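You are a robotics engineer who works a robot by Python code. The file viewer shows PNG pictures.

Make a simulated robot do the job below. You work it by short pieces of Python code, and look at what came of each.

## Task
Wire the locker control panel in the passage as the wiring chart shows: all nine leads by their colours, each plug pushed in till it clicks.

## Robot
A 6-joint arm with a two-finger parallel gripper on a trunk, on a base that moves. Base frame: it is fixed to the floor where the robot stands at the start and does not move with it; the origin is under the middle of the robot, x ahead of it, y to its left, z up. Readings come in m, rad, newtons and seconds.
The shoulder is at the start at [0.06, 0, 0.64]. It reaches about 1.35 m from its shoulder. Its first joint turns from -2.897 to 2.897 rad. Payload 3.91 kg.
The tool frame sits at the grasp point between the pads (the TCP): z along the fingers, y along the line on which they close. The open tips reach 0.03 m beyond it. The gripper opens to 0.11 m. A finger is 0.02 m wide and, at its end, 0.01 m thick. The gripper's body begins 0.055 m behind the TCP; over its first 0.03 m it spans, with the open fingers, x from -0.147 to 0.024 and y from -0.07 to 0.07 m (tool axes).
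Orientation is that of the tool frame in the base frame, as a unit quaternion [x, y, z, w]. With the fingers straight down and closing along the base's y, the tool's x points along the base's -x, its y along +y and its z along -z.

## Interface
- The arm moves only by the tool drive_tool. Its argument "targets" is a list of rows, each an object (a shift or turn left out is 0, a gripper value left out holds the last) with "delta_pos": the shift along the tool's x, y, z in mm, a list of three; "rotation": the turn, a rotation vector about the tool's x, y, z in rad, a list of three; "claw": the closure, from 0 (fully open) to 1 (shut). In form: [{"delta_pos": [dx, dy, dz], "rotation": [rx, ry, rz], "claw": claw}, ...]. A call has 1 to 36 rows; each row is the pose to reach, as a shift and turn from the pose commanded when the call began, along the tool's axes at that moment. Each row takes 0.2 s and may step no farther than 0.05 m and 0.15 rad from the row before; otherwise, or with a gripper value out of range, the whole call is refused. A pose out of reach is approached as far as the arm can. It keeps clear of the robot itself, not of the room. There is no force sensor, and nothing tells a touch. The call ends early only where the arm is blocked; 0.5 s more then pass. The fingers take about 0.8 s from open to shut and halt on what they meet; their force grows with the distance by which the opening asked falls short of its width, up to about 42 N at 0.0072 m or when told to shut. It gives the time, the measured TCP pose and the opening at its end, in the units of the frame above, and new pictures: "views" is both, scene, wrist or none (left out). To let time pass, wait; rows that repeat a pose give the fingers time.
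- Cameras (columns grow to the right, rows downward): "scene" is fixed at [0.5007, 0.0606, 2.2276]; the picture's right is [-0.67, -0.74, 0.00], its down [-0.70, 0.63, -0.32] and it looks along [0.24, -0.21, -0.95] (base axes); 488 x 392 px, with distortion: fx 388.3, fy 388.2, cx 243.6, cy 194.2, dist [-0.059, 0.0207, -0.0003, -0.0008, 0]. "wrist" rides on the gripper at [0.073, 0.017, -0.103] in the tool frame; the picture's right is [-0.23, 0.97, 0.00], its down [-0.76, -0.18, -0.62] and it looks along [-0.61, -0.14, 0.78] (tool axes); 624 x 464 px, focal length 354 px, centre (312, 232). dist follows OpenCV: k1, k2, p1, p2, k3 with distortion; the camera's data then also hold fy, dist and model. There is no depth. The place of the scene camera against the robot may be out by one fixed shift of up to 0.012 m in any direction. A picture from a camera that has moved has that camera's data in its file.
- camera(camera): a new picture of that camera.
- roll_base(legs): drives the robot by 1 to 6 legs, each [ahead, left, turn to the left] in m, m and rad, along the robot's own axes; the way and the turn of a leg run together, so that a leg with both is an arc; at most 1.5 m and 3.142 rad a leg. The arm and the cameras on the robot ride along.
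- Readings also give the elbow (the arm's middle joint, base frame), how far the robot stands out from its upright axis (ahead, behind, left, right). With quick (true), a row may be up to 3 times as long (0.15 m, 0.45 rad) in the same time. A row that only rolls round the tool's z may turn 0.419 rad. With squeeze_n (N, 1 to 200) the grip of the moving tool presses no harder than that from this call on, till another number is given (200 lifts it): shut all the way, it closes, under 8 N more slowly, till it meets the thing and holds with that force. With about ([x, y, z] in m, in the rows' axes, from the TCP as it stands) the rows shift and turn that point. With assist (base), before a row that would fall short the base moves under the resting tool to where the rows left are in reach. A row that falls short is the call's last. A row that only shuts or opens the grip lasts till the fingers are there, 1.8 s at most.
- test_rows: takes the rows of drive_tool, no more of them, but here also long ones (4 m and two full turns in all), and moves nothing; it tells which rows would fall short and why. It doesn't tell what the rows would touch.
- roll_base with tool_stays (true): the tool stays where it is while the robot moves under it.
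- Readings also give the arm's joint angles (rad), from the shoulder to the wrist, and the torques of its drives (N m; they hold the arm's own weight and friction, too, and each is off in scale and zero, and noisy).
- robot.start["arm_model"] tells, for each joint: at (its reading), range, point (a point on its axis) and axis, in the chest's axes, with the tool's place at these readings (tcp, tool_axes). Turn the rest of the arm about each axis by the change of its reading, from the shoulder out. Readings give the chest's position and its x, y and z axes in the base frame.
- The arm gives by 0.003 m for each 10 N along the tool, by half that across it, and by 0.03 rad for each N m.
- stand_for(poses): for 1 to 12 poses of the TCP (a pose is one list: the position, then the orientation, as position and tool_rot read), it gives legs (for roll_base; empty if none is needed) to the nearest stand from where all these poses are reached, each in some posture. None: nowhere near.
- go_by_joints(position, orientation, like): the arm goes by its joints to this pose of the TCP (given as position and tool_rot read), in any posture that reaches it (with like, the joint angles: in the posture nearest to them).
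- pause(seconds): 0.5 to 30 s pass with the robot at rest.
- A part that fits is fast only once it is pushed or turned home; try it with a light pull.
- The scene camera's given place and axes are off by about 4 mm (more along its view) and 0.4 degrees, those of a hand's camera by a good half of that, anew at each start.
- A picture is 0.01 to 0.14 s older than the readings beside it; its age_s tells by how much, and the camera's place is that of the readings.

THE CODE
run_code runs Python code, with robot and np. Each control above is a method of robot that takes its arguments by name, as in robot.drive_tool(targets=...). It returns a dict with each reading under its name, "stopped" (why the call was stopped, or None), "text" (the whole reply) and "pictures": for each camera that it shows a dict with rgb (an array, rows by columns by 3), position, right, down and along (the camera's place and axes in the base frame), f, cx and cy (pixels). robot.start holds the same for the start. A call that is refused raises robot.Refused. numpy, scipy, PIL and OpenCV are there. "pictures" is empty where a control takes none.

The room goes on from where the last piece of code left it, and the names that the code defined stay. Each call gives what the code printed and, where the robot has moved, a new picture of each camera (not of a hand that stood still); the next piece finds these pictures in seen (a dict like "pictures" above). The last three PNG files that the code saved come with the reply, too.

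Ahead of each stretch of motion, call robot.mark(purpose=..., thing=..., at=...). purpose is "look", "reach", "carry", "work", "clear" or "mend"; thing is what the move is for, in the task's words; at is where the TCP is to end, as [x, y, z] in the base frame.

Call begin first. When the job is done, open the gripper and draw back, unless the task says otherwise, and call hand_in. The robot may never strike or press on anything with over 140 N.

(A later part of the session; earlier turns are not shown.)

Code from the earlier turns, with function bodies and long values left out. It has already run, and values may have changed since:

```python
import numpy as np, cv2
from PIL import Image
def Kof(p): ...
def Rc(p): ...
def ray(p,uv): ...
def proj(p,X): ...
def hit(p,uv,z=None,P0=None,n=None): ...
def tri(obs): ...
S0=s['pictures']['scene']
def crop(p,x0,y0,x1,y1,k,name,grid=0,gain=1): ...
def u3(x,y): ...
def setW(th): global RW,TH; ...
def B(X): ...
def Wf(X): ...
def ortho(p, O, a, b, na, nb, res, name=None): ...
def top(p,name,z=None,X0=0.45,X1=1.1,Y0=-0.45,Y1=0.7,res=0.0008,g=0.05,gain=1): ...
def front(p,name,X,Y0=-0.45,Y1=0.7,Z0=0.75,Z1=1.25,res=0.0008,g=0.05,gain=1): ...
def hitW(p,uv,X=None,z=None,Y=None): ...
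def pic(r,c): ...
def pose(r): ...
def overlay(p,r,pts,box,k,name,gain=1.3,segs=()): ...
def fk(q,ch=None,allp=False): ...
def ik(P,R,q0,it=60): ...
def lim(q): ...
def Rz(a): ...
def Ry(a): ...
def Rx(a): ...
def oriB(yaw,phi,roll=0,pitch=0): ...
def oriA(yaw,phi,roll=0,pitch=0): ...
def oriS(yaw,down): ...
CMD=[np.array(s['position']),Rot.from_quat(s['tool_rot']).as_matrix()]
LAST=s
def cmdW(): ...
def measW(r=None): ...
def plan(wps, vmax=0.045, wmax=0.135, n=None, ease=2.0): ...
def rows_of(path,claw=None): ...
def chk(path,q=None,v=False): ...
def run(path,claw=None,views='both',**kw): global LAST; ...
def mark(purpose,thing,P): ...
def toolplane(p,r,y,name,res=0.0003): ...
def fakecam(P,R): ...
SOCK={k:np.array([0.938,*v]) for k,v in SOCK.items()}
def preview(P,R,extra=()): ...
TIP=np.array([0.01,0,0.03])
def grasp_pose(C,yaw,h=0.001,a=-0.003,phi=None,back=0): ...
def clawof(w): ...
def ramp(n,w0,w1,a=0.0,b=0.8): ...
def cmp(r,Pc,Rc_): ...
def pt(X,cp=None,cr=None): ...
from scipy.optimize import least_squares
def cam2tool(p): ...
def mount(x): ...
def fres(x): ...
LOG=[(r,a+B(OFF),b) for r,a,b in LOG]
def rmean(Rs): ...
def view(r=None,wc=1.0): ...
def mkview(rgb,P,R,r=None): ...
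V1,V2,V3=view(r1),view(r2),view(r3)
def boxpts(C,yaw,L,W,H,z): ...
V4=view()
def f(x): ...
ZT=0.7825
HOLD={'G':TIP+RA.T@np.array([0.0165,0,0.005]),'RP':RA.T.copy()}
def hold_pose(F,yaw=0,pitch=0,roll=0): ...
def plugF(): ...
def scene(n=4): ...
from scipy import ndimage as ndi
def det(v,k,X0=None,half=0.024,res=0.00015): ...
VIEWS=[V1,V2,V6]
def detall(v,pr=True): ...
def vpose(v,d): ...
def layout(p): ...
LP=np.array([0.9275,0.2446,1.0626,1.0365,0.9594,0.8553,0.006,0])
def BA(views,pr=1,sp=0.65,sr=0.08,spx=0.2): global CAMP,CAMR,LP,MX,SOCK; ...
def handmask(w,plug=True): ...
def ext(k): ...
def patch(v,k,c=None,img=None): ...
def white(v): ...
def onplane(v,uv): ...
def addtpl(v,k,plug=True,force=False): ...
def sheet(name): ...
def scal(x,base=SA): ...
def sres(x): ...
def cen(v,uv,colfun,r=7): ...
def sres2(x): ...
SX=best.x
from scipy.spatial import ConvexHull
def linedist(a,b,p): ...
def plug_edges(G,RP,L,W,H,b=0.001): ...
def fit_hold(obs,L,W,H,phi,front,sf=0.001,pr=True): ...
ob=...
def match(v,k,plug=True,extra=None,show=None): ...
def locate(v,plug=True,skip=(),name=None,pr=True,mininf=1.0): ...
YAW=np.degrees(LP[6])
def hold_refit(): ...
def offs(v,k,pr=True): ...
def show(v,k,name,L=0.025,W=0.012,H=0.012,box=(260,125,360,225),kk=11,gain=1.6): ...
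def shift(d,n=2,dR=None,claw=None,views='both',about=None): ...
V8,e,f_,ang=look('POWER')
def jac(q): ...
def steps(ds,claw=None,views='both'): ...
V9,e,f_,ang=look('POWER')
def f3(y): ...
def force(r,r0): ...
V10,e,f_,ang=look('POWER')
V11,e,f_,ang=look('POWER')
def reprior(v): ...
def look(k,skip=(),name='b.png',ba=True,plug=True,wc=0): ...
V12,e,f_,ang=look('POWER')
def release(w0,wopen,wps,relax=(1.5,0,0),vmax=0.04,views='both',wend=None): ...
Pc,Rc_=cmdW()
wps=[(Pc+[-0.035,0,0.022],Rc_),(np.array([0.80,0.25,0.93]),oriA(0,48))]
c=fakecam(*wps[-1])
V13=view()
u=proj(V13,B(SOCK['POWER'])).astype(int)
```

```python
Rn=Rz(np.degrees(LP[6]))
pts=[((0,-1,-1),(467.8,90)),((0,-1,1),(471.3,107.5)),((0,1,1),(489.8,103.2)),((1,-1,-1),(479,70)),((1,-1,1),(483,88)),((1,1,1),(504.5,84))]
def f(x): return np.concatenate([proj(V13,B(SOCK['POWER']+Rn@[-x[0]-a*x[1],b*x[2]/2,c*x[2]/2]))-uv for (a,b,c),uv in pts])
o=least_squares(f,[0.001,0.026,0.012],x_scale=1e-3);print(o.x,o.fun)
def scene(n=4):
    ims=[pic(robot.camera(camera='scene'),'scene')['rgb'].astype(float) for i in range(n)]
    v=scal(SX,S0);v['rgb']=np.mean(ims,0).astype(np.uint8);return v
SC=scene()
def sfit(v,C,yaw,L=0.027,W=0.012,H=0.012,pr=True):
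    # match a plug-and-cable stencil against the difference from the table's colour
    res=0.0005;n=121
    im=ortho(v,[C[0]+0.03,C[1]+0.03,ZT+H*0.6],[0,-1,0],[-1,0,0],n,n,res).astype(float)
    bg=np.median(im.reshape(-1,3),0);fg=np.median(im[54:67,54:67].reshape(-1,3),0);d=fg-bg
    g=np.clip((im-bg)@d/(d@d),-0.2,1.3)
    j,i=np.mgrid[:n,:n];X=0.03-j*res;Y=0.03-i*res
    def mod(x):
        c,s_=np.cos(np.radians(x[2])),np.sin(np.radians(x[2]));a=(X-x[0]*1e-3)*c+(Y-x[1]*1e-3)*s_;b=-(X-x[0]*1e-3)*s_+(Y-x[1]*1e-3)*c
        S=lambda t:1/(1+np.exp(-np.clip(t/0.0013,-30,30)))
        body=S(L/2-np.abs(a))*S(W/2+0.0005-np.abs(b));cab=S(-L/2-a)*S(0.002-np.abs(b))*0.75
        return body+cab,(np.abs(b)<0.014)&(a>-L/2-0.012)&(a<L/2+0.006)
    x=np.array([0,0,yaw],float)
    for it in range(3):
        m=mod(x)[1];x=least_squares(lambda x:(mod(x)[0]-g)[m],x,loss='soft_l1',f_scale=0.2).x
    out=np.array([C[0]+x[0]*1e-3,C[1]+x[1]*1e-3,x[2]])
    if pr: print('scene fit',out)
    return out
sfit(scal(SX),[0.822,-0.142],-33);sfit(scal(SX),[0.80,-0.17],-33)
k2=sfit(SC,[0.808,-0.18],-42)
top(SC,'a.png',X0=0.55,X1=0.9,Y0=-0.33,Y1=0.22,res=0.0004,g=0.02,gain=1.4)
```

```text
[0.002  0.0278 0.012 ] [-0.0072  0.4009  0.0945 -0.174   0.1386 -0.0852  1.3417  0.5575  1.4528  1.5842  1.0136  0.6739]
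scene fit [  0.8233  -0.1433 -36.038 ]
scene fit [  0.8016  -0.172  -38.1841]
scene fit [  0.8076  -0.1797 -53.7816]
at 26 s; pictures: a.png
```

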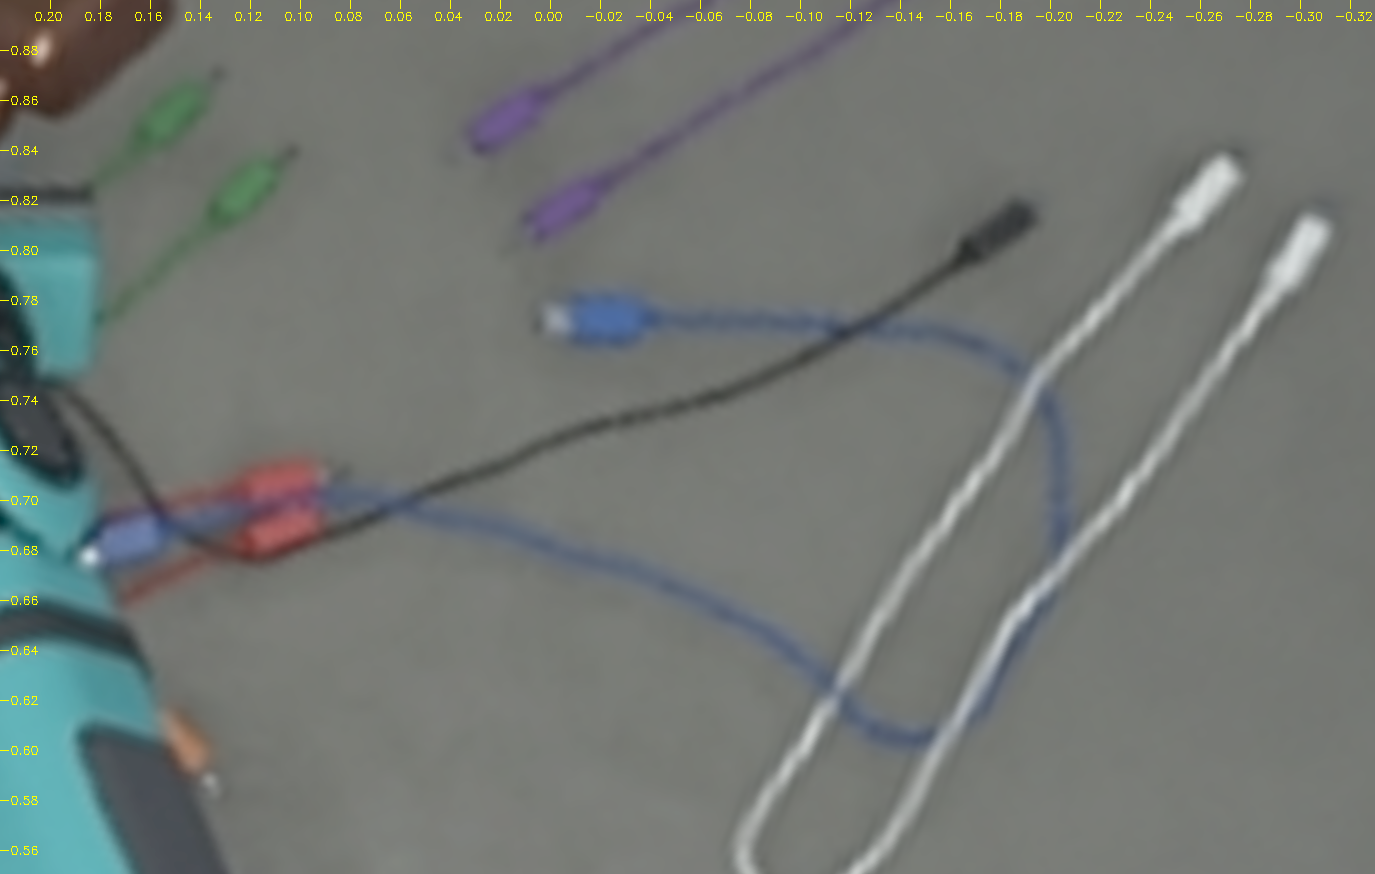

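```python
BEV=0.0014
def plug_edges(G,RP,L,W,H,b=None):
    b=BEV if b is None else b
    q=lambda x,y,z: pt(G+RP@np.array([x,y,z]))
    return dict(rb=(q(-L+b,-W/2+b,-H/2),q(-L+b,W/2-b,-H/2)),rt=(q(-L+b,-W/2+b,H/2),q(-L+b,W/2-b,H/2)),ft=(q(-b,-W/2+b,H/2),q(-b,W/2-b,H/2)),
                rl=(q(-L+b/2,-W/2,-H/2+b),q(-L+b/2,-W/2,H/2-b)),rr=(q(-L+b/2,W/2,-H/2+b),q(-L+b/2,W/2,H/2-b)))
def fit_hold(obs,L,W,H,phi,front,sf=0.0015,pr=True,sy=0.12):
    R0=oriA(0,phi).T
    def mk(x): return TIP+R0@(x[:3]*1e-3),R0@Ry(x[3])
    def f(x):
        E=plug_edges(*mk(x),L,W,H)
        return np.concatenate([linedist(*E[k],np.array(p,float))/(0.35 if k in('rt','ft') else 0.7) for k,p in obs.items()]+[[(x[0]-front*1e3)/(sf*1e3),x[1]/sy,x[3]/2.5]])
    o=least_squares(f,[front*1e3,0,5,0]);sd=np.sqrt(np.diag(np.linalg.inv(o.jac.T@o.jac)))
    if pr: print('hold front,y,up,pitch',o.x,sd,'res',np.round(o.fun[:-3],1))
    return mk(o.x)
HOLD['fit']=(ob,0.0295,0.012,0.012,53,0.020);hold_refit()
for v in (V8,V9,V10,V11,V12): offs(v,'POWER')
PH=54.
def pregrasp(C,yaw,h=0.045,back=0.03,phi=46): return grasp_pose(C,yaw,h=h,back=back,phi=phi)
P,R=pregrasp(k2[:2],k2[2])
pa=plan([(np.array([0.775,0.0,0.93]),oriA(-30,44)),(P,R)]);chk(pa)
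mark('reach','black lead, second plug',grasp_pose(k2[:2],k2[2])[0])
r14=run(pa,clawof(0.034))
V14=view()
def boxshow(v,x,L,W,H,name,half=45,kk=12,gain=1.7,draw=True):
    c0=proj(v,B([x[0],x[1],ZT+H/2]));x0,y0=int(np.clip(c0[0]-half,0,624-2*half)),int(np.clip(c0[1]-half,0,464-2*half));x1,y1=x0+2*half,y0+2*half
    c=cv2.resize(v['rgb'][y0:y1,x0:x1],None,fx=kk,fy=kk,interpolation=cv2.INTER_CUBIC);c=(255*(c/255.)**(1/gain)).astype(np.uint8)
    f=lambda u: tuple(int(round(a)) for a in (np.array(u)-[x0,y0]+.5)*kk)
    d=Rz(x[2]);q=lambda a,b,cc:f(proj(v,B(np.array([x[0],x[1],ZT])+d@[a*L/2,b*W/2,cc*H])))
    if draw:
        for A,Bq in [((-1,-1,0),(-1,1,0)),((-1,-1,1),(-1,1,1)),((1,-1,1),(1,1,1)),((-1,-1,0),(-1,-1,1)),((-1,1,0),(-1,1,1)),((-1,-1,1),(1,-1,1)),((-1,1,1),(1,1,1))]: cv2.line(c,q(*A),q(*Bq),(255,0,0),1)
    for a in range((x0//10+1)*10,x1,10): cv2.line(c,(f((a,0))[0],0),(f((a,0))[0],8),(255,255,0));cv2.putText(c,str(a),(f((a,0))[0]-12,20),0,0.4,(255,255,0))
    for a in range((y0//10+1)*10,y1,10): cv2.line(c,(0,f((0,a))[1]),(8,f((0,a))[1]),(255,255,0));cv2.putText(c,str(a),(10,f((0,a))[1]+4),0,0.4,(255,255,0))
    Image.fromarray(c).save(name)
boxshow(V14,k2,0.028,0.012,0.012,'a.png');print(cmp(*LOG[-1]))
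```

```text
hold front,y,up,pitch [21.8742  0.1806  4.1777  1.4721] [0.9063 0.1071 0.161  0.3151] res [-0.9 -1.3 -1.3 -1.7  1.3  0.2  0.4 -0.3 -1.3]
POWER tip mm [2.29 0.45 0.48] front mm [-7.21  0.51  0.27] yaw,pitch,roll [-0.37 -1.25  0.18] pose-cmd [ 78.4  110.29 -54.42]
POWER tip mm [9.15 0.17 0.48] front mm [-0.35  0.22  0.22] yaw,pitch,roll [-0.31 -1.58 -0.13] pose-cmd [ 85.15 110.12 -54.71]
POWER tip mm [10.75  0.29  0.49] front mm [1.25 0.37 0.29] yaw,pitch,roll [-0.43 -1.22 -0.19] pose-cmd [ 86.87 110.39 -54.37]
POWER tip mm [10.84  0.21  0.49] front mm [1.34 0.29 0.37] yaw,pitch,roll [-0.49 -0.71 -0.2 ] pose-cmd [ 87.14 110.36 -53.93]
POWER tip mm [10.59  0.24  0.49] front mm [1.09 0.28 0.23] yaw,pitch,roll [-0.24 -1.56 -0.11] pose-cmd [ 86.59 110.14 -54.68]
rows 12 min margin 0.649 max dq 0.13 end [ 0.4848  0.1522  0.      1.9165 -0.9548  0.7353  1.4924]
t 29.4 P [ 0.7778 -0.1428  0.8561] err mm [-1.5736 -1.4975  0.5669] rot err deg [ 0.1187 -0.1661 -0.0568] w 0.0338
[-1.5736 -1.4975  0.5669  0.1187 -0.1661 -0.0568 -0.2696 -1.4197 -0.5113  0.0237 -0.1521 -0.1303 -3.3066 -3.1633  2.7329  0.1407 -0.2705 -0.0958]
at 29 s; pictures: scene, wrist, a.png
```

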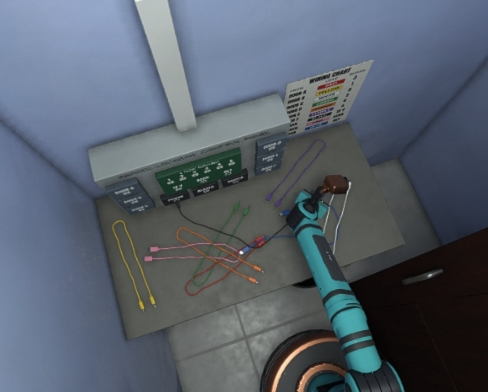

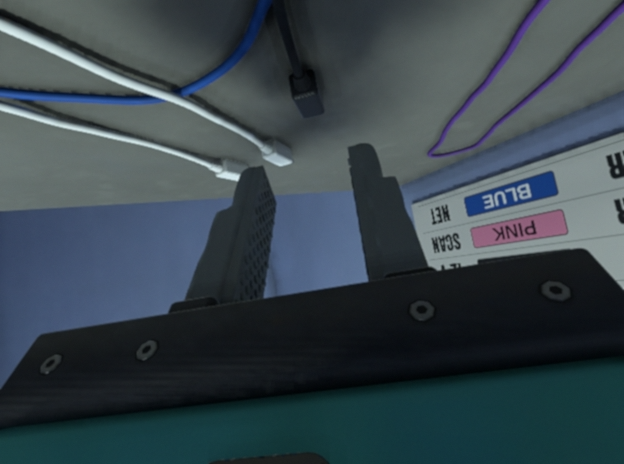

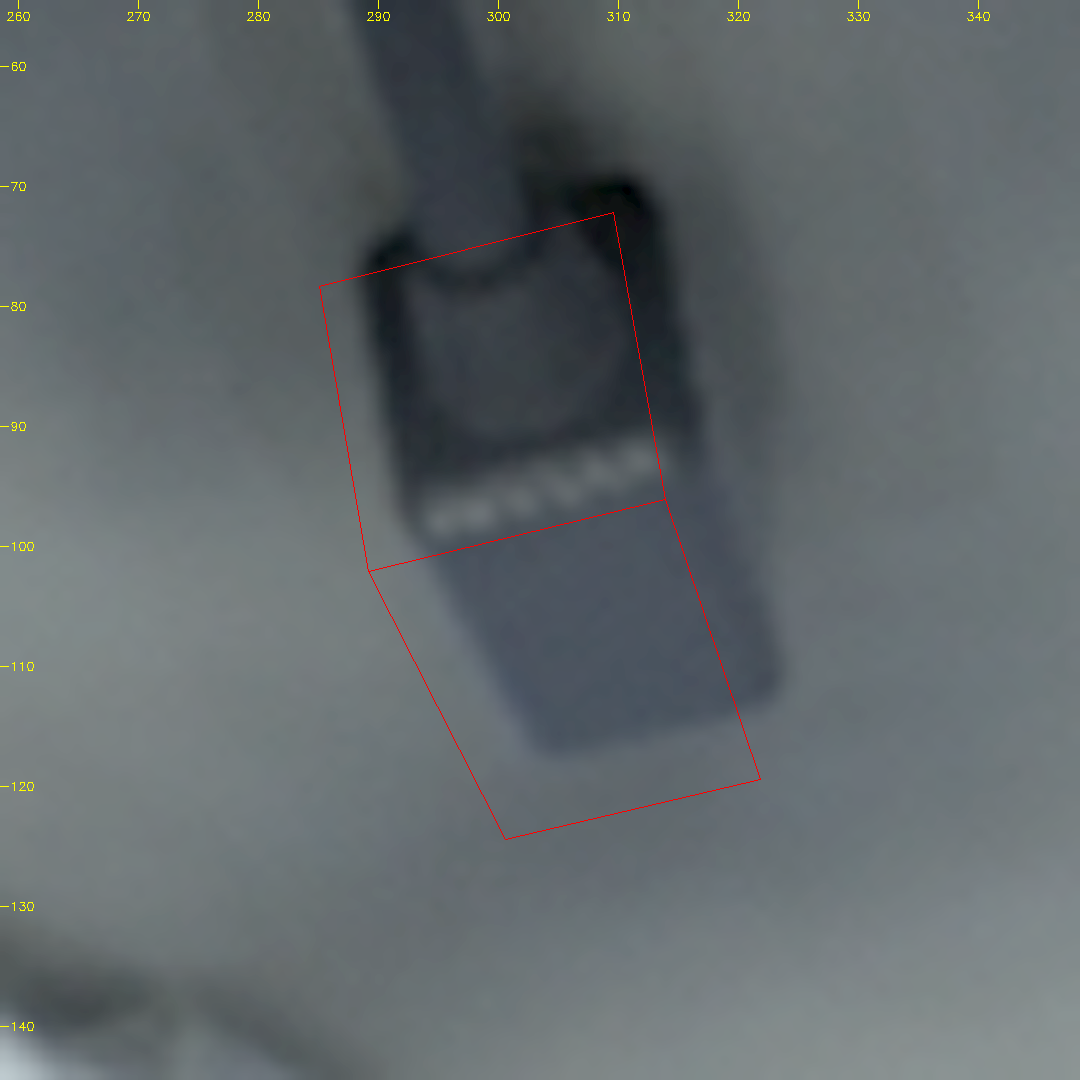

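```python
def rbox(L,W,H,b=None):
    b=BEV if b is None else b
    out=[]
    for s_ in np.array(np.meshgrid([-1,1],[-1,1],[-1,1])).reshape(3,-1).T:
        c=s_*(np.array([L,W,H])/2-b)
        for d in ([1,0,0],[0,1,0],[0,0,1],[.707,.707,0],[.707,0,.707],[0,.707,.707],[.577,.577,.577]): out.append(c+s_*np.array(d)*b)
    return np.array(out)
def sil(u):
    h=ConvexHull(u);return u[h.vertices],h.equations
def wfit(v,x0,L=0.029,W=0.012,H=0.012,name='a.png',half=45,kk=11,gain=1.6,R=(9,6,4,2.5,2),roll=0):
    V=rbox(L,W,H);img=cv2.GaussianBlur(v['rgb'].astype(np.float32),(0,0),0.6)
    hm=handmask(v['r']['width'],False) if v.get('r') else np.zeros(img.shape[:2])
    def pts(x):
        Rm=Rz(x[2])@Ry(x[4])@Rx(roll);return proj(v,B(np.array([x[0]*1e-3,x[1]*1e-3,ZT+H/2+x[3]*1e-3])+V@Rm.T))
    x=np.array([x0[0]*1e3,x0[1]*1e3,x0[2],0,0.])
    smp=lambda p:np.stack([ndi.map_coordinates(img[...,c],[p[...,1],p[...,0]],order=1,mode='nearest') for c in range(3)],-1)
    def samples(x):
        poly,_=sil(pts(x));S=[];N=[]
        for a,b in zip(poly,np.roll(poly,-1,0)):
            l=np.linalg.norm(b-a)
            if l<4: continue
            t=(b-a)/l
            for q in np.arange(1,l-0.5,1.2): S.append(a+q*t);N.append([t[1],-t[0]])
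        return np.array(S),np.array(N)
    # coarse search on the summed edge strength
    S,N=samples(x);best=(-1,0)
    for du in np.arange(-R[0],R[0]+.1,1):
        for dv in np.arange(-R[0],R[0]+.1,1):
            p=S+[du,dv];sc=np.sqrt(np.linalg.norm(smp(p+N)-smp(p-N),axis=1)).mean()
            if sc>best[0]: best=(sc,np.array([du,dv]))
    c=hitW(v,proj(v,B([x0[0],x0[1],ZT+H/2]))+best[1],z=ZT+H/2);x[:2]=c[:2]*1e3
    for r in R[2:]:
        S,N=samples(x);ts=np.arange(-r,r+.01,0.2)
        p=S[:,None]+ts[None,:,None]*N[:,None]
        g=np.linalg.norm(smp(p+0.7*N[:,None])-smp(p-0.7*N[:,None]),axis=2)*np.exp(-(ts/r)**2/2)
        E=p[np.arange(len(S)),g.argmax(1)];gm=g.max(1)
        ok=(gm>5)&(hm[np.clip(E[:,1].astype(int),0,463),np.clip(E[:,0].astype(int),0,623)]==0);E=E[ok]
        def f(x):
            _,eq=sil(pts(x));return np.r_[(E@eq[:,:2].T+eq[:,2]).max(1)/1.5,x[3]/0.35,x[4]/0.8]
        o=least_squares(f,x,loss='soft_l1',f_scale=0.5,diff_step=None,x_scale=1);x=o.x
    print('wrist fit',x,'rms %.2f'%(1.5*np.sqrt(np.median(o.fun[:-2]**2))),len(E),'shift mm',np.round(x[:2]-1e3*np.array(x0[:2]),1))
    c0=pts(x).mean(0);x0_,y0=int(np.clip(c0[0]-half,0,624-2*half)),int(np.clip(c0[1]-half,0,464-2*half))
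    c=cv2.resize(v['rgb'][y0:y0+2*half,x0_:x0_+2*half],None,fx=kk,fy=kk,interpolation=cv2.INTER_CUBIC);c=(255*(c/255.)**(1/gain)).astype(np.uint8)
    f=lambda u:np.round((np.array(u)-[x0_,y0]+.5)*kk).astype(np.int32)
    cv2.polylines(c,[f(sil(pts(x))[0])],True,(255,0,0),1)
    for e in E: cv2.circle(c,tuple(map(int,f(e))),2,(0,255,255),-1)
    Image.fromarray(c).save(name)
    return np.array([x[0]*1e-3,x[1]*1e-3,x[2],ZT+x[3]*1e-3])
k2w=wfit(V14,k2)
wfit(V3,[0.8233,-0.1433,-36],name='b.png');wfit(V3,[0.8016,-0.172,-38],name='b.png')
wfit(V4,[0.822,-0.142,-35],name='c.png')
```

```text
wrist fit [ 806.5417 -175.2609  -54.35     -0.2292    3.0578] rms 0.24 86 shift mm [-1.   4.5]
wrist fit [ 820.4285 -140.5364  -35.8828    0.0141    0.0765] rms 0.17 89 shift mm [-2.9  2.8]
wrist fit [ 799.2531 -169.6124  -36.4976   -0.0141    1.2776] rms 0.35 85 shift mm [-2.3  2.4]
wrist fit [ 821.5891 -142.0499  -35.0414   -0.2453    1.0989] rms 0.07 86 shift mm [-0.4 -0. ]
at 29 s; pictures: a.png, b.png, c.png
```

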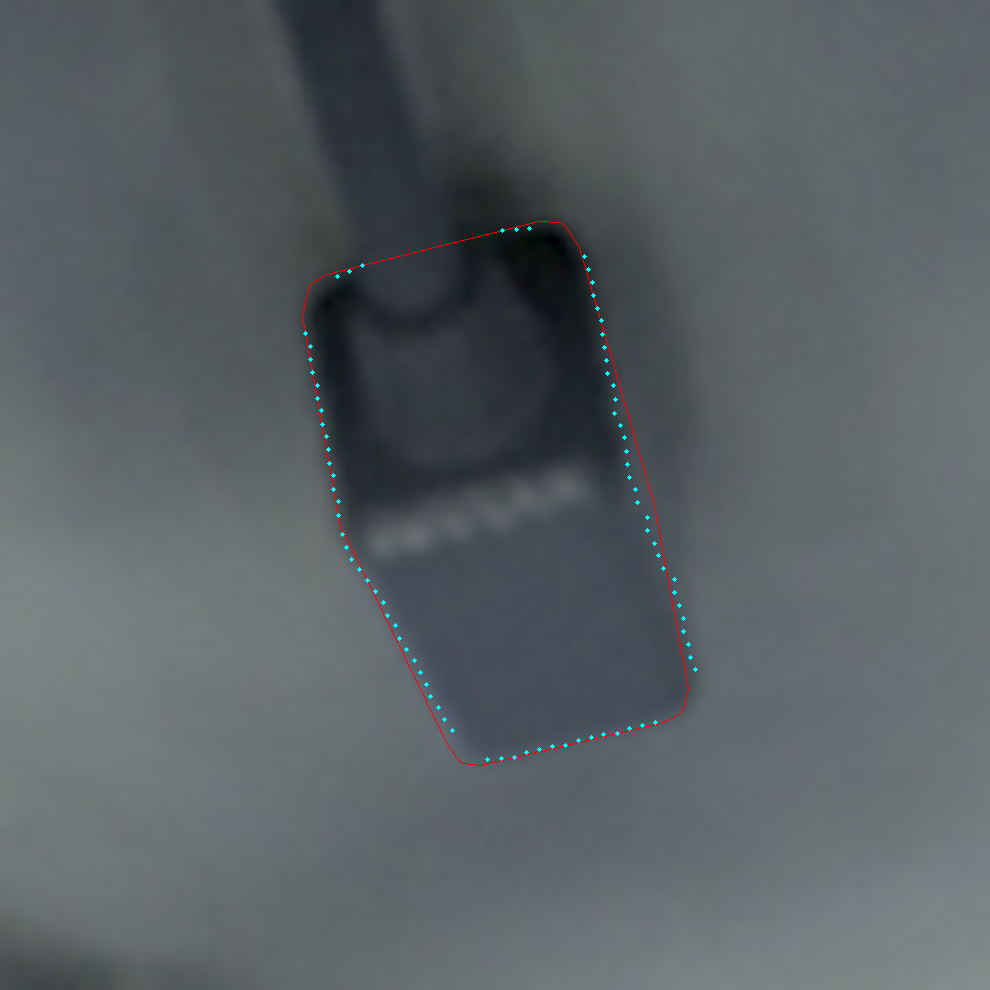

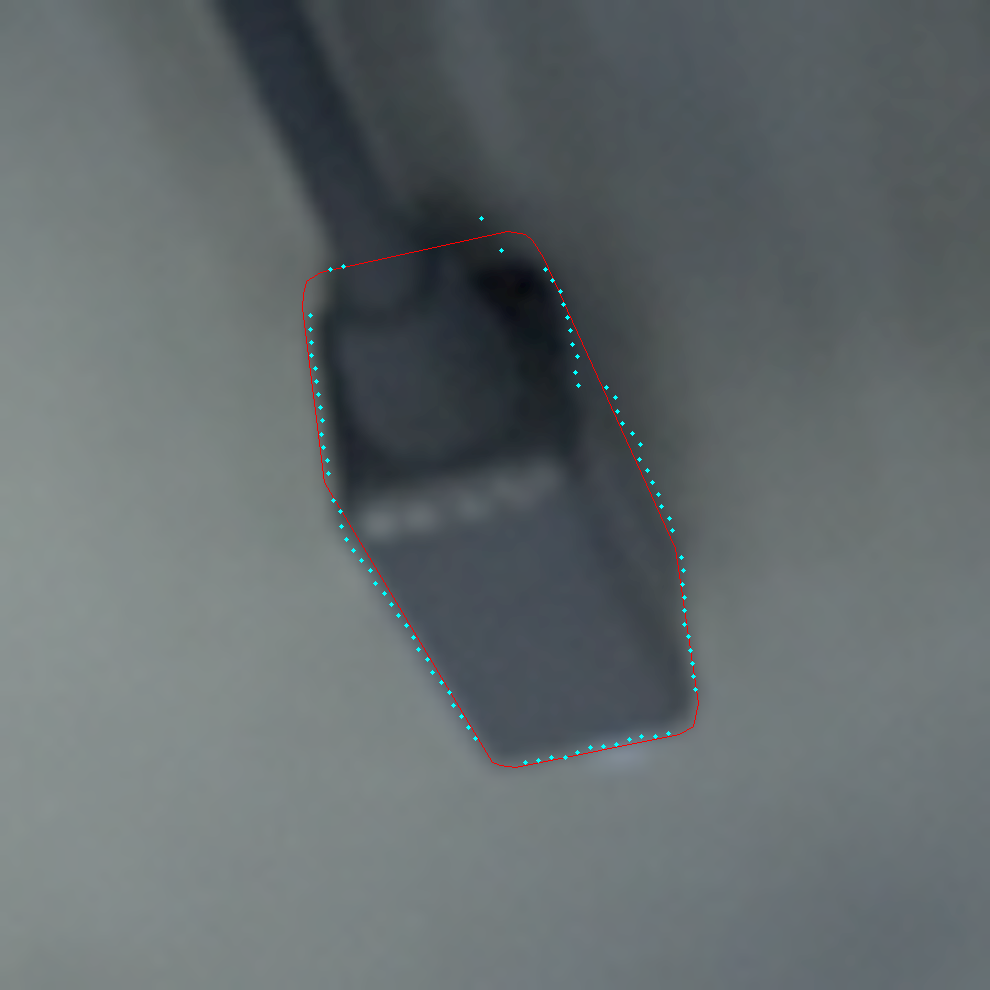

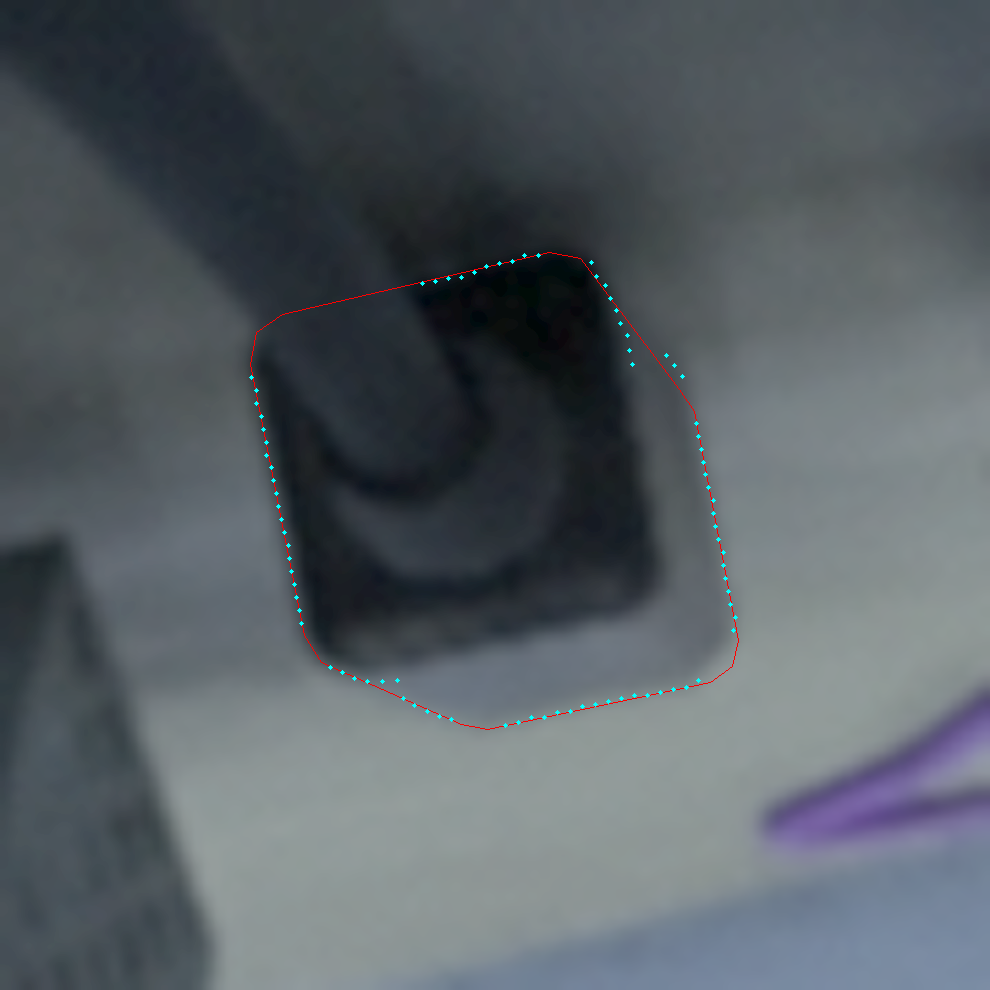

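```python
def grasp(x,L,wopen=0.034,phi=54,h=0.0012,rear=0.0085,W=0.012,H=0.012,pin=0.0095,via=True):
    a=-L/2+rear
    P,R=grasp_pose(x[:2],x[2],h=h,a=a,phi=phi)
    Pm,Rm=grasp_pose(x[:2],x[2],h=0.016,a=a,back=0.004,phi=phi-1.5)
    pa=plan(([(Pm,Rm)] if via else [])+[(P,R)],vmax=0.022,wmax=0.08);chk(pa)
    r=run(pa+[pa[-1]],[clawof(wopen)]*len(pa)+[1.0])
    R0=oriA(0,phi).T
    HOLD.update(G=TIP+R0@[L-rear,0,H/2-h],RP=R0,pin=pin,phi=phi,L=L,W=W,H=H,front=L-rear)
    print(cmp(*LOG[-1]),LAST['joint torques'])
    return view()
def showh(v,k=None,name='a.png',**kw): show(v,k,name,HOLD['L'],HOLD['W'],HOLD['H'],**kw)
V15=grasp(k2w,0.0295);showh(V15)
```

```text
rows 4 min margin 0.586 max dq 0.14 end [ 0.4815  0.2104  0.      1.9795 -1.2908  0.7048  1.8261]
t 31.1 P [ 0.7916 -0.1556  0.8083] err mm [-0.5878 -0.3417 -1.1237] rot err deg [ 0.0449 -0.1615 -0.0827] w 0.0119
[-0.5878 -0.3417 -1.1237  0.0449 -0.1615 -0.0827  0.6626  0.6666 -0.2683  0.1305  0.011  -0.1329 -2.2126 -1.0069  3.2841  0.1462 -0.3047 -0.1652] [1.46, -33.59, 0.65, -17.47, -0.6, 0.13, -0.08]
at 31 s; pictures: scene, wrist, a.png
```

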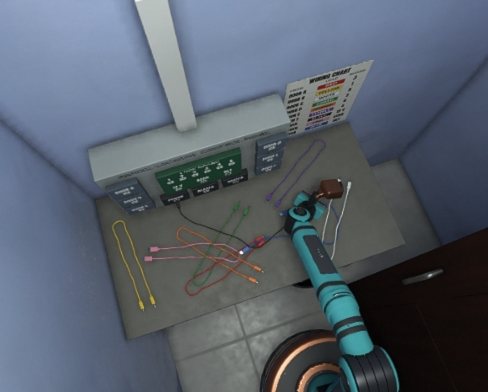

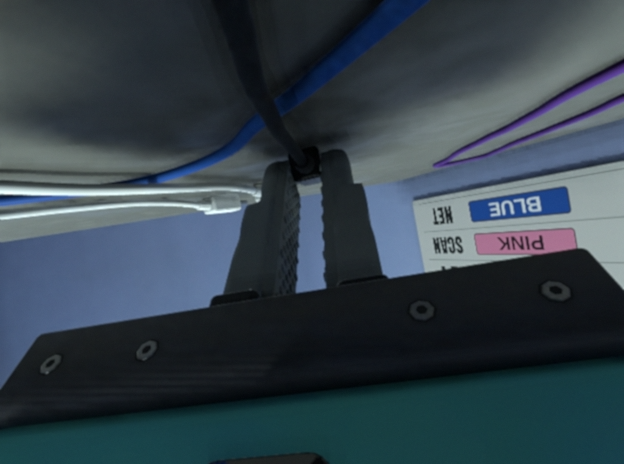

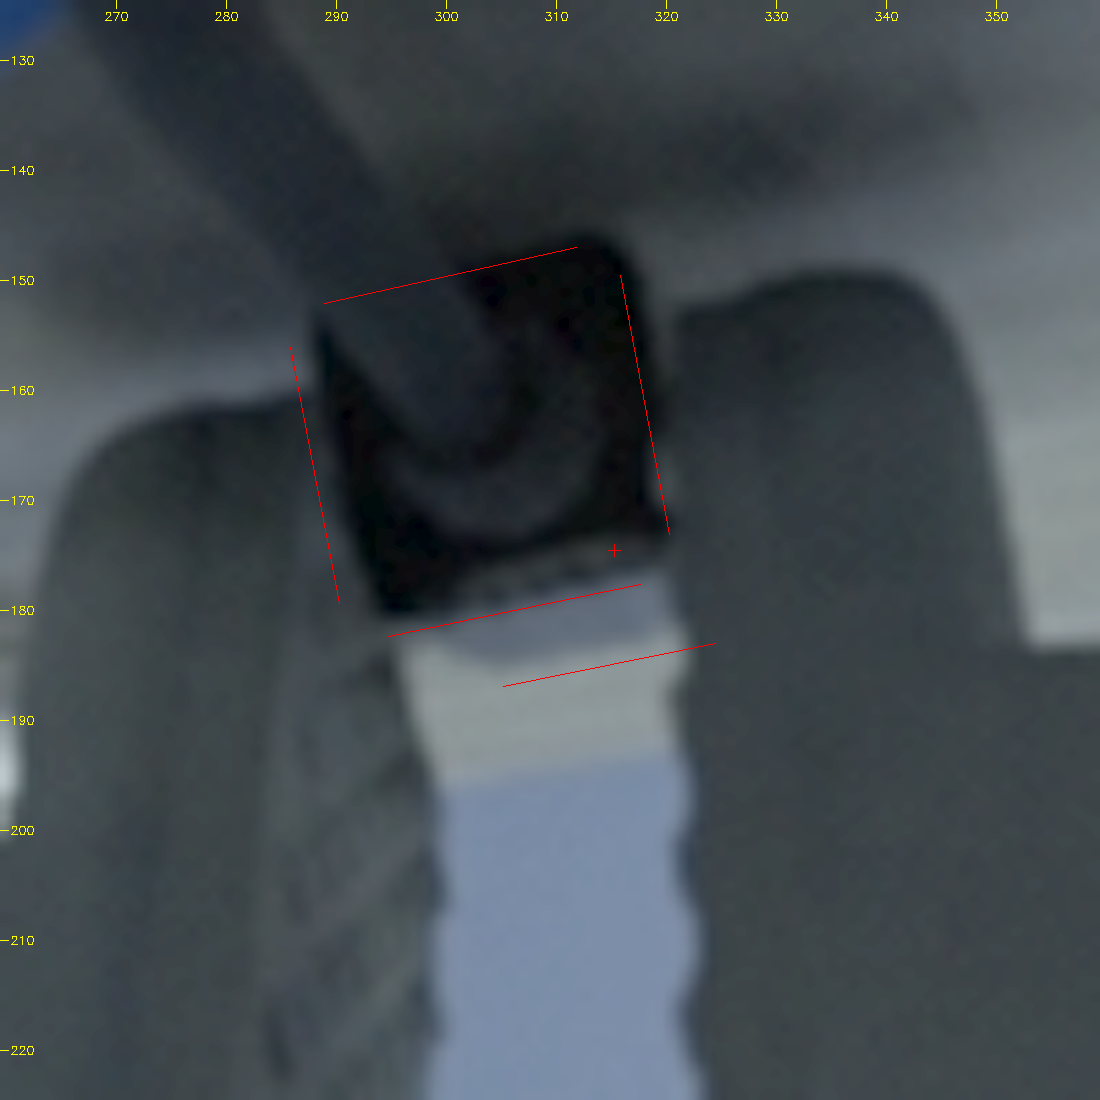

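```python
def auto_edges(v,r=3.0,use=('rl','rr','rb','rt','ft')):
    E=plug_edges(HOLD['G'],HOLD['RP'],HOLD['L'],HOLD['W'],HOLD['H']);img=v['rgb'].astype(np.float32);out={}
    rng=dict(rl=(0.3,0.85),rr=(-0.03,0.15),rb=(0.7,1.0),rt=(0.35,0.9),ft=(0.1,0.7))
    for k in use:
        a,b=E[k];t=(b-a)/np.linalg.norm(b-a);n=np.array([t[1],-t[0]]);ss=np.linspace(*rng[k],12);ts=np.arange(-r-1,r+1.01,0.1)
        p=(a+ss[:,None]*(b-a))[:,None]+ts[None,:,None]*n
        pr=np.stack([ndi.map_coordinates(img[...,c],[p[...,1],p[...,0]],order=3).mean(0) for c in range(3)],-1)
        g=np.linalg.norm(pr[12:]-pr[:-12],axis=1);tt=ts[6:-6];g=g*(np.abs(tt)<=r)
        i=g.argmax();out[k]=[tuple(a+q*(b-a)+tt[i]*n) for q in rng[k]]
        if g[i]<5 or abs(tt[i])>r-0.15: print('weak',k,g[i],tt[i]);del out[k]
    return out
def refit(v,use=('rl','rr','rb','rt','ft'),r=3.0,**man):
    o=auto_edges(v,r,use);o.update(man)
    HOLD['fit']=(o,HOLD['L'],HOLD['W'],HOLD['H'],HOLD['phi'],HOLD['front'],0.002);hold_refit();return o
o=refit(V15);print({k:np.round(a,1).tolist() for k,a in o.items()});showh(V15)
F0=plugF()
wp=[hold_pose(F0+[-0.008,0.012,0.07],-52),hold_pose([0.80,-0.08,1.03],-36),hold_pose([0.82,0.15,1.04],-10),hold_pose(SOCK['12V']-[0.065,0.02,-0.015],YAW),hold_pose(SOCK['12V']-[0.02,0,0],YAW)]
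pa=plan(wp,vmax=0.04);chk(pa)
```

```text
hold front,y,up,pitch [23.4375  0.1934  3.9267  0.6849] [0.9988 0.1062 0.159  0.3193] res [-0.5 -0.5 -1.4 -1.4 -1.4 -1.4  0.7  0.7  0.   0. ]
{'rl': [[289.0, 162.7], [291.5, 175.5]], 'rr': [[317.7, 148.4], [318.5, 152.7]], 'rb': [[304.8, 147.4], [311.7, 145.9]], 'rt': [[302.7, 180.2], [315.3, 177.6]], 'ft': [[306.9, 185.2], [318.4, 182.8]]}
rows 20 min margin 0.582 max dq 0.12 end [-0.0377  0.219   0.      1.6361 -0.7874  0.516   0.9853]
at 31 s; pictures: a.png
```

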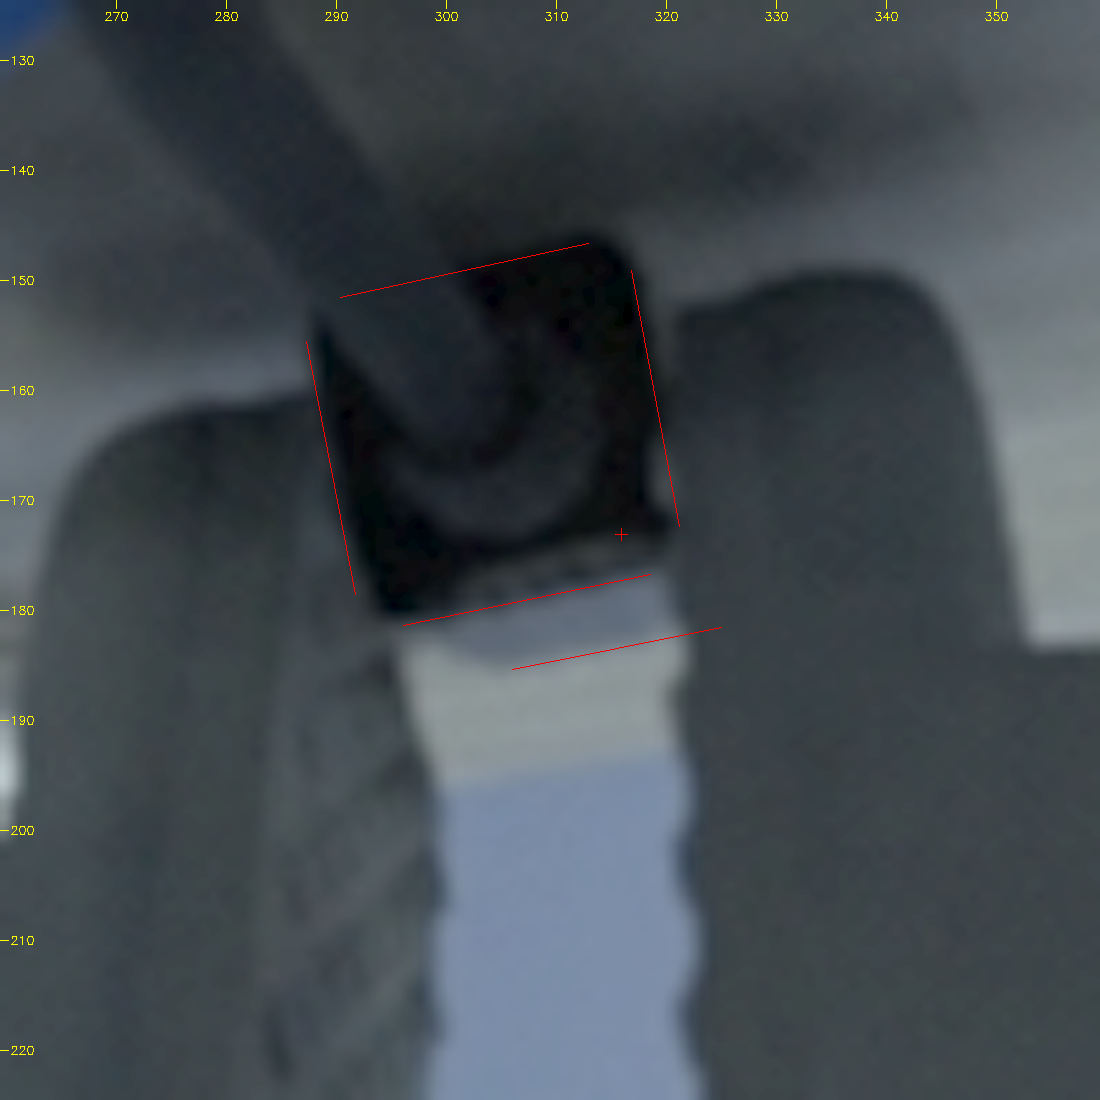

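```python
YAW=np.degrees(LP[6])
mark('carry','black lead, second plug to 12 V',hold_pose(SOCK['12V'],YAW)[0])
r16=run(pa)
V16,e,f_,ang=look('12V',skip=['POWER'],wc=1);showh(V16,'12V')
SC=scene();top(SC,'c.png',X0=0.48,X1=1.0,Y0=-0.35,Y1=0.5,res=0.0006,gain=1.4)
```

```text
t 35.8 P [0.8632 0.336  0.9819] err mm [-1.3284  1.3325  1.1906] rot err deg [ 0.028  -0.1129  0.0942] w 0.0119
B tpl [ 0.  -1.3  0.4] inf 4.5 bad 0.01 
12V tpl [ 0.   -1.02  0.13] inf 2.0 bad 0.02 
SCAN det [ 0.   -0.67  0.16]
NET det [ 0.   -0.26  0.11]
READER det [ 0.   -0.49  0.75]
layout [ 927.2  244.9 1062.4 1036.4  959.3  855.4    6.4   -0.2] sd [0.8 0.3 0.3 0.3 0.3 0.3 1.5 0.6]
mount [ 0.93  1.62  1.39  0.04 -0.1   0.16  0.88] [0.42 0.28 0.69 0.07 0.08 0.06 0.23] chi2 49 89
[-0.49  0.89 -0.16 -0.03  0.04 -0.02] {'B': (-0.0, -0.1), '12V': (0.1, 0.1), 'SCAN': (0.0, -0.0), 'NET': (0.0, -0.0), 'READER': (-0.1, -0.1)}
tau [1.71, -37.13, 0.35, -20.14, -0.56, -1.01, 0.02]
12V tip mm [-11.22   2.58   0.11] front mm [-20.72   2.59   0.1 ] yaw,pitch,roll [-0.04 -0.07  0.01] pose-cmd [-0.68  2.27 -0.04]
at 36 s; pictures: scene, wrist, b.png, a.png, c.png
```

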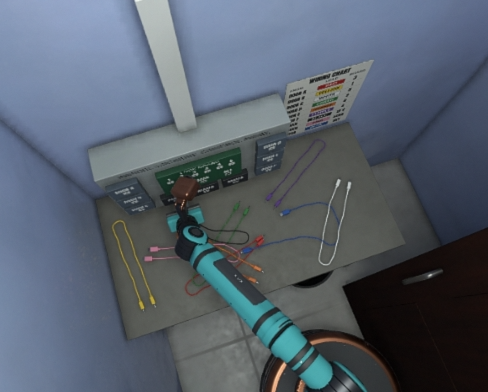

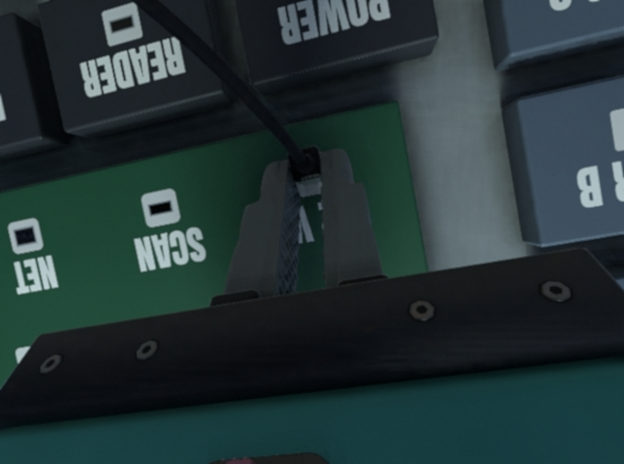

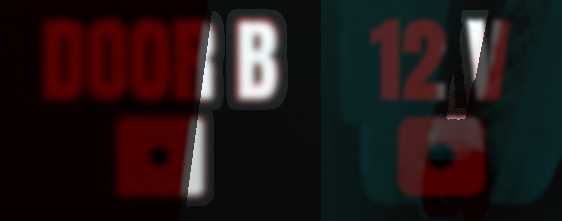

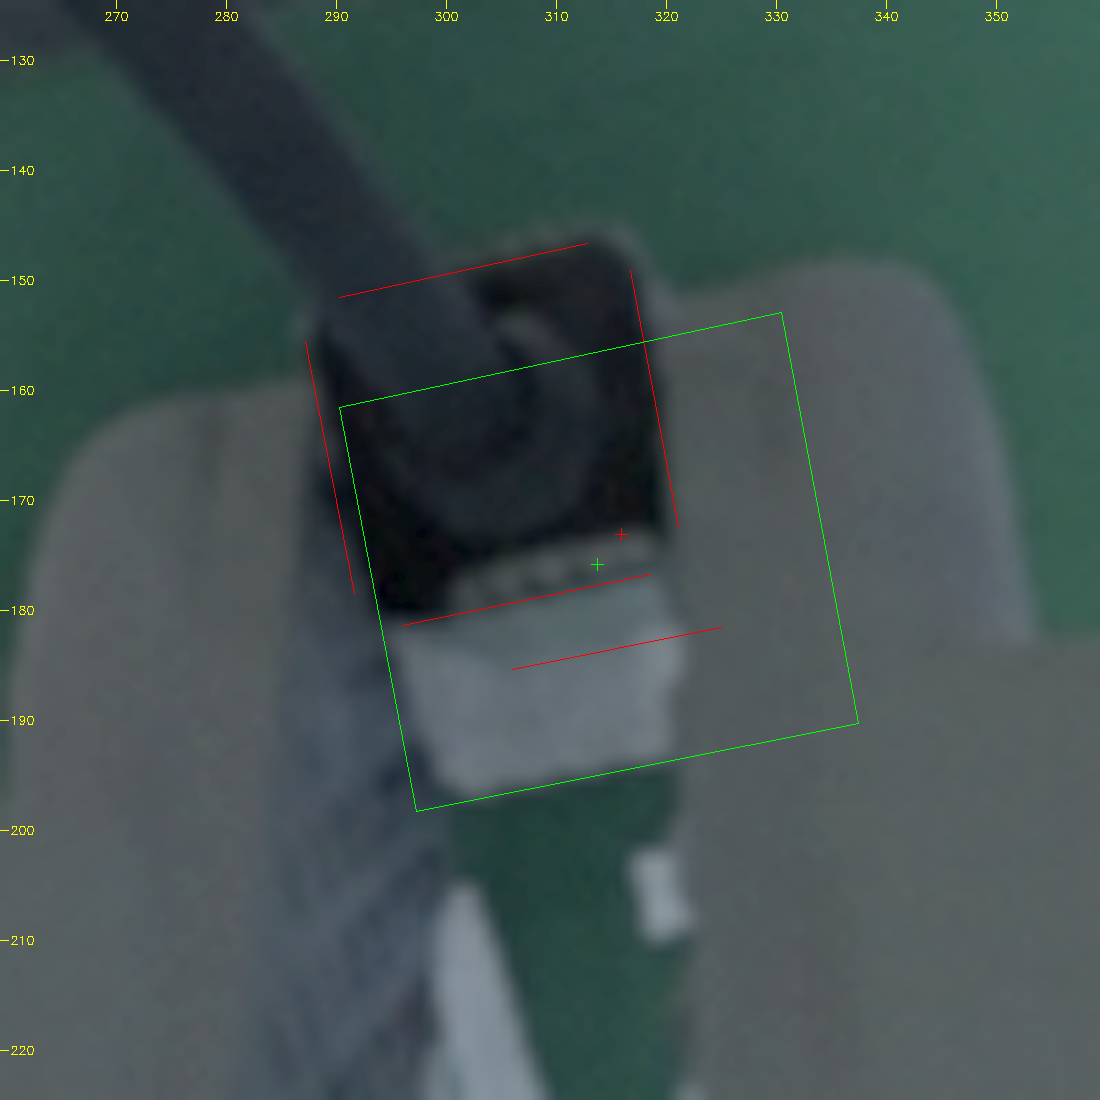

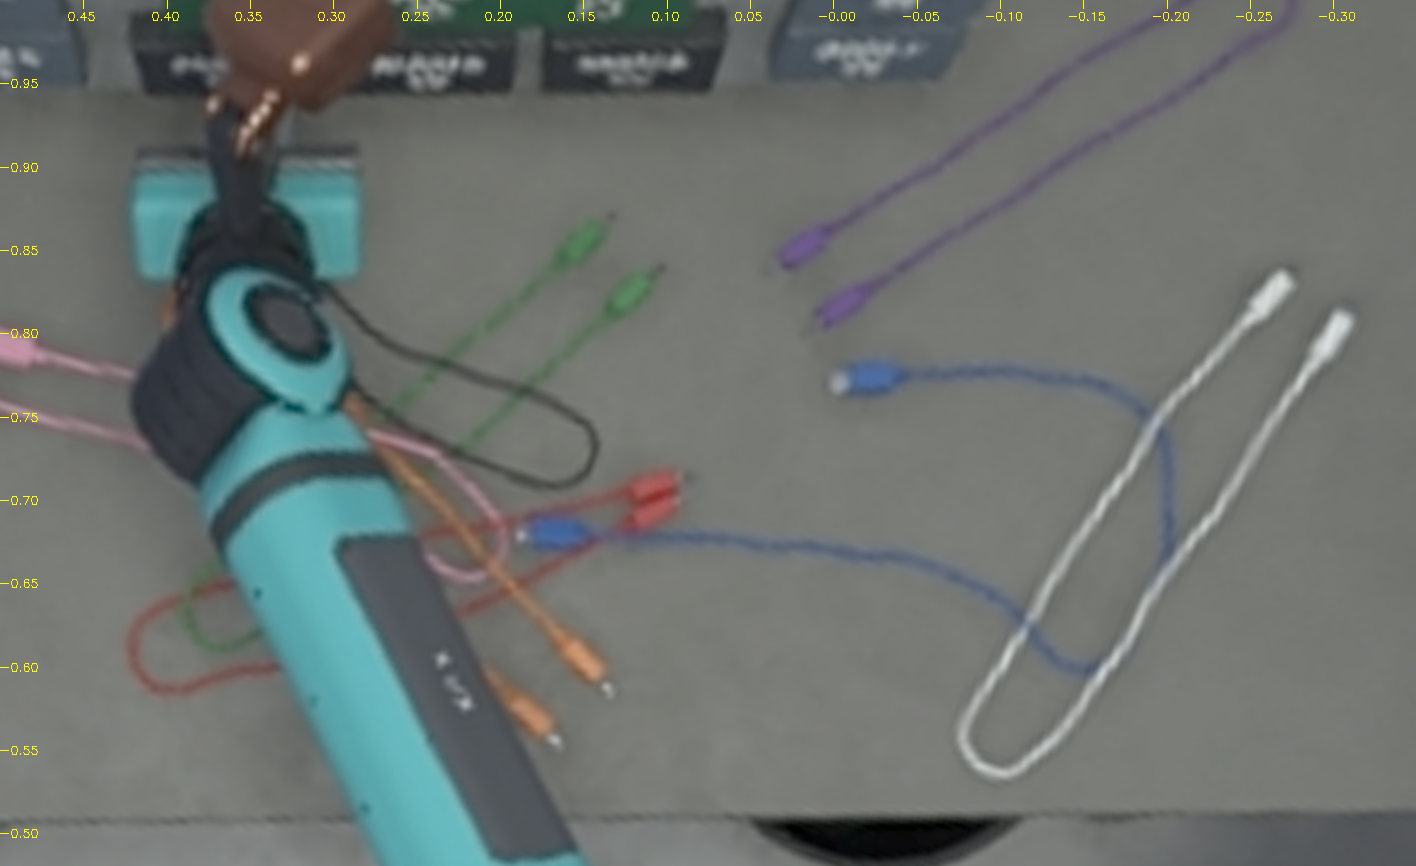

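```python
AIM=np.array([0.25,0.4])
mark('work','black lead, plug into 12 V',hold_pose(SOCK['12V'],YAW)[0])
def closein(e,to=-2.0):
    d=np.r_[to-e[0]*1e3,AIM-e[1:]*1e3];print('cmd',d)
    return steps([d*[0.3,0.5,0.5],d*[0.75,0.95,0.95],d])
closein(e)
V17,e,f_,ang=look('12V',skip=['POWER']);R0=LAST
```

```text
cmd [ 9.2151 -2.3349  0.2907]
t 37.0 P [0.8724 0.3327 0.9816] err mm [-1.2811  0.3429  0.5999] rot err deg [ 0.007  -0.0134  0.0837] w 0.0119
12V tpl [ 0.   -0.04  0.45] inf 1.7 bad 0.02 
SCAN det [0.   0.21 0.41]
NET tpl [0.   0.38 0.32] inf 25.7 bad 0.03 
READER tpl [0.   0.25 0.44] inf 46.8 bad 0.02 
layout [ 927.3  244.9 1062.4 1036.5  959.4  855.5    6.5   -0.3] sd [0.8 0.3 0.3 0.3 0.3 0.3 1.5 0.6]
mount [ 0.96  1.64  1.4   0.05 -0.11  0.16  0.88] [0.42 0.28 0.69 0.07 0.07 0.06 0.23] chi2 51 97
[-0.25  0.03 -0.34 -0.04 -0.01 -0.02] {'12V': (0.1, -0.1), 'SCAN': (-0.1, -0.1), 'NET': (-0.0, 0.0), 'READER': (-0.0, 0.1)}
tau [0.8, -37.83, 0.09, -20.65, -0.52, -0.99, 0.04]
12V tip mm [-2.41 -0.43  0.33] front mm [-11.91  -0.43   0.32] yaw,pitch,roll [ 0.01 -0.01 -0.01] pose-cmd [-1.04  1.55  0.  ]
at 37 s; pictures: scene, wrist, b.png
```

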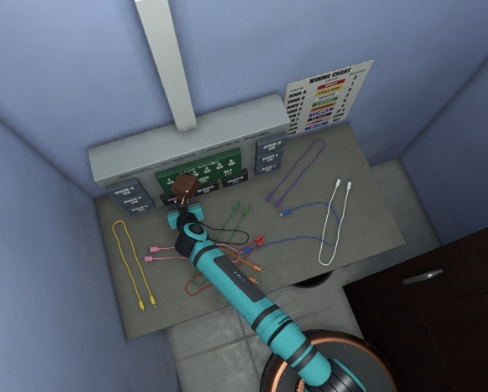

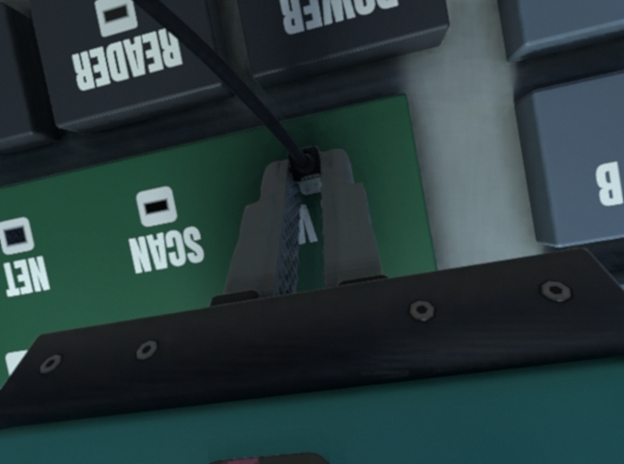

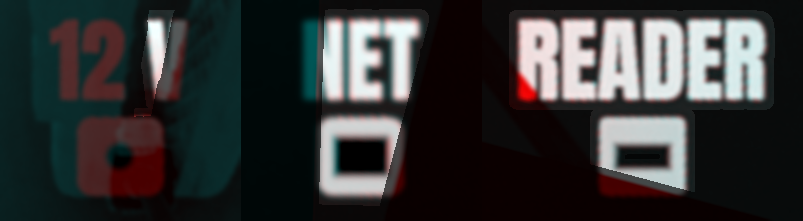

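```python
def enter(e,depth=5.0):
    d=np.r_[depth-e[0]*1e3,AIM-e[1:]*1e3];print('cmd',d)
    n=max(3,int(np.ceil(d[0]/2.2)))
    return steps([d*[(i+1)/n,1,1] for i in range(n)])
enter(e)
V18,e,f_,ang=look('12V',skip=['POWER']);print(force(LAST,R0))
```

```text
cmd [7.4091 0.6759 0.0736]
t 38.1 P [0.8786 0.3343 0.9829] err mm [-2.5108  1.2196  1.8263] rot err deg [-0.0265  0.3991 -0.0068] w 0.0119
12V tpl [ 0.   -0.22  0.56] inf 1.7 bad 0.00 
SCAN det [ 0.   -0.01  0.68]
NET tpl [0.   0.07 0.65] inf 15.3 bad 0.03 
READER tpl [ 0.   -0.07  0.71] inf 44.5 bad 0.01 
layout [ 927.3  244.8 1062.5 1036.5  959.5  855.5    6.4   -0.3] sd [0.8 0.3 0.3 0.3 0.3 0.3 1.5 0.6]
mount [ 0.96  1.65  1.41  0.05 -0.11  0.16  0.88] [0.41 0.27 0.69 0.07 0.07 0.06 0.23] chi2 53 105
[-0.21  0.17 -0.5   0.02 -0.   -0.  ] {'12V': (0.1, 0.0), 'SCAN': (-0.1, -0.1), 'NET': (0.0, -0.0), 'READER': (-0.0, 0.1)}
tau [3.9, -39.09, -0.06, -23.77, -1.21, -1.77, 0.08]
12V tip mm [3.47 0.66 0.6 ] front mm [-6.03  0.66  0.66] yaw,pitch,roll [0.02 0.36 0.02] pose-cmd [-2.4   1.91  0.59]
[-6.3716  1.1286 -2.9457]
at 38 s; pictures: scene, wrist, b.png
```

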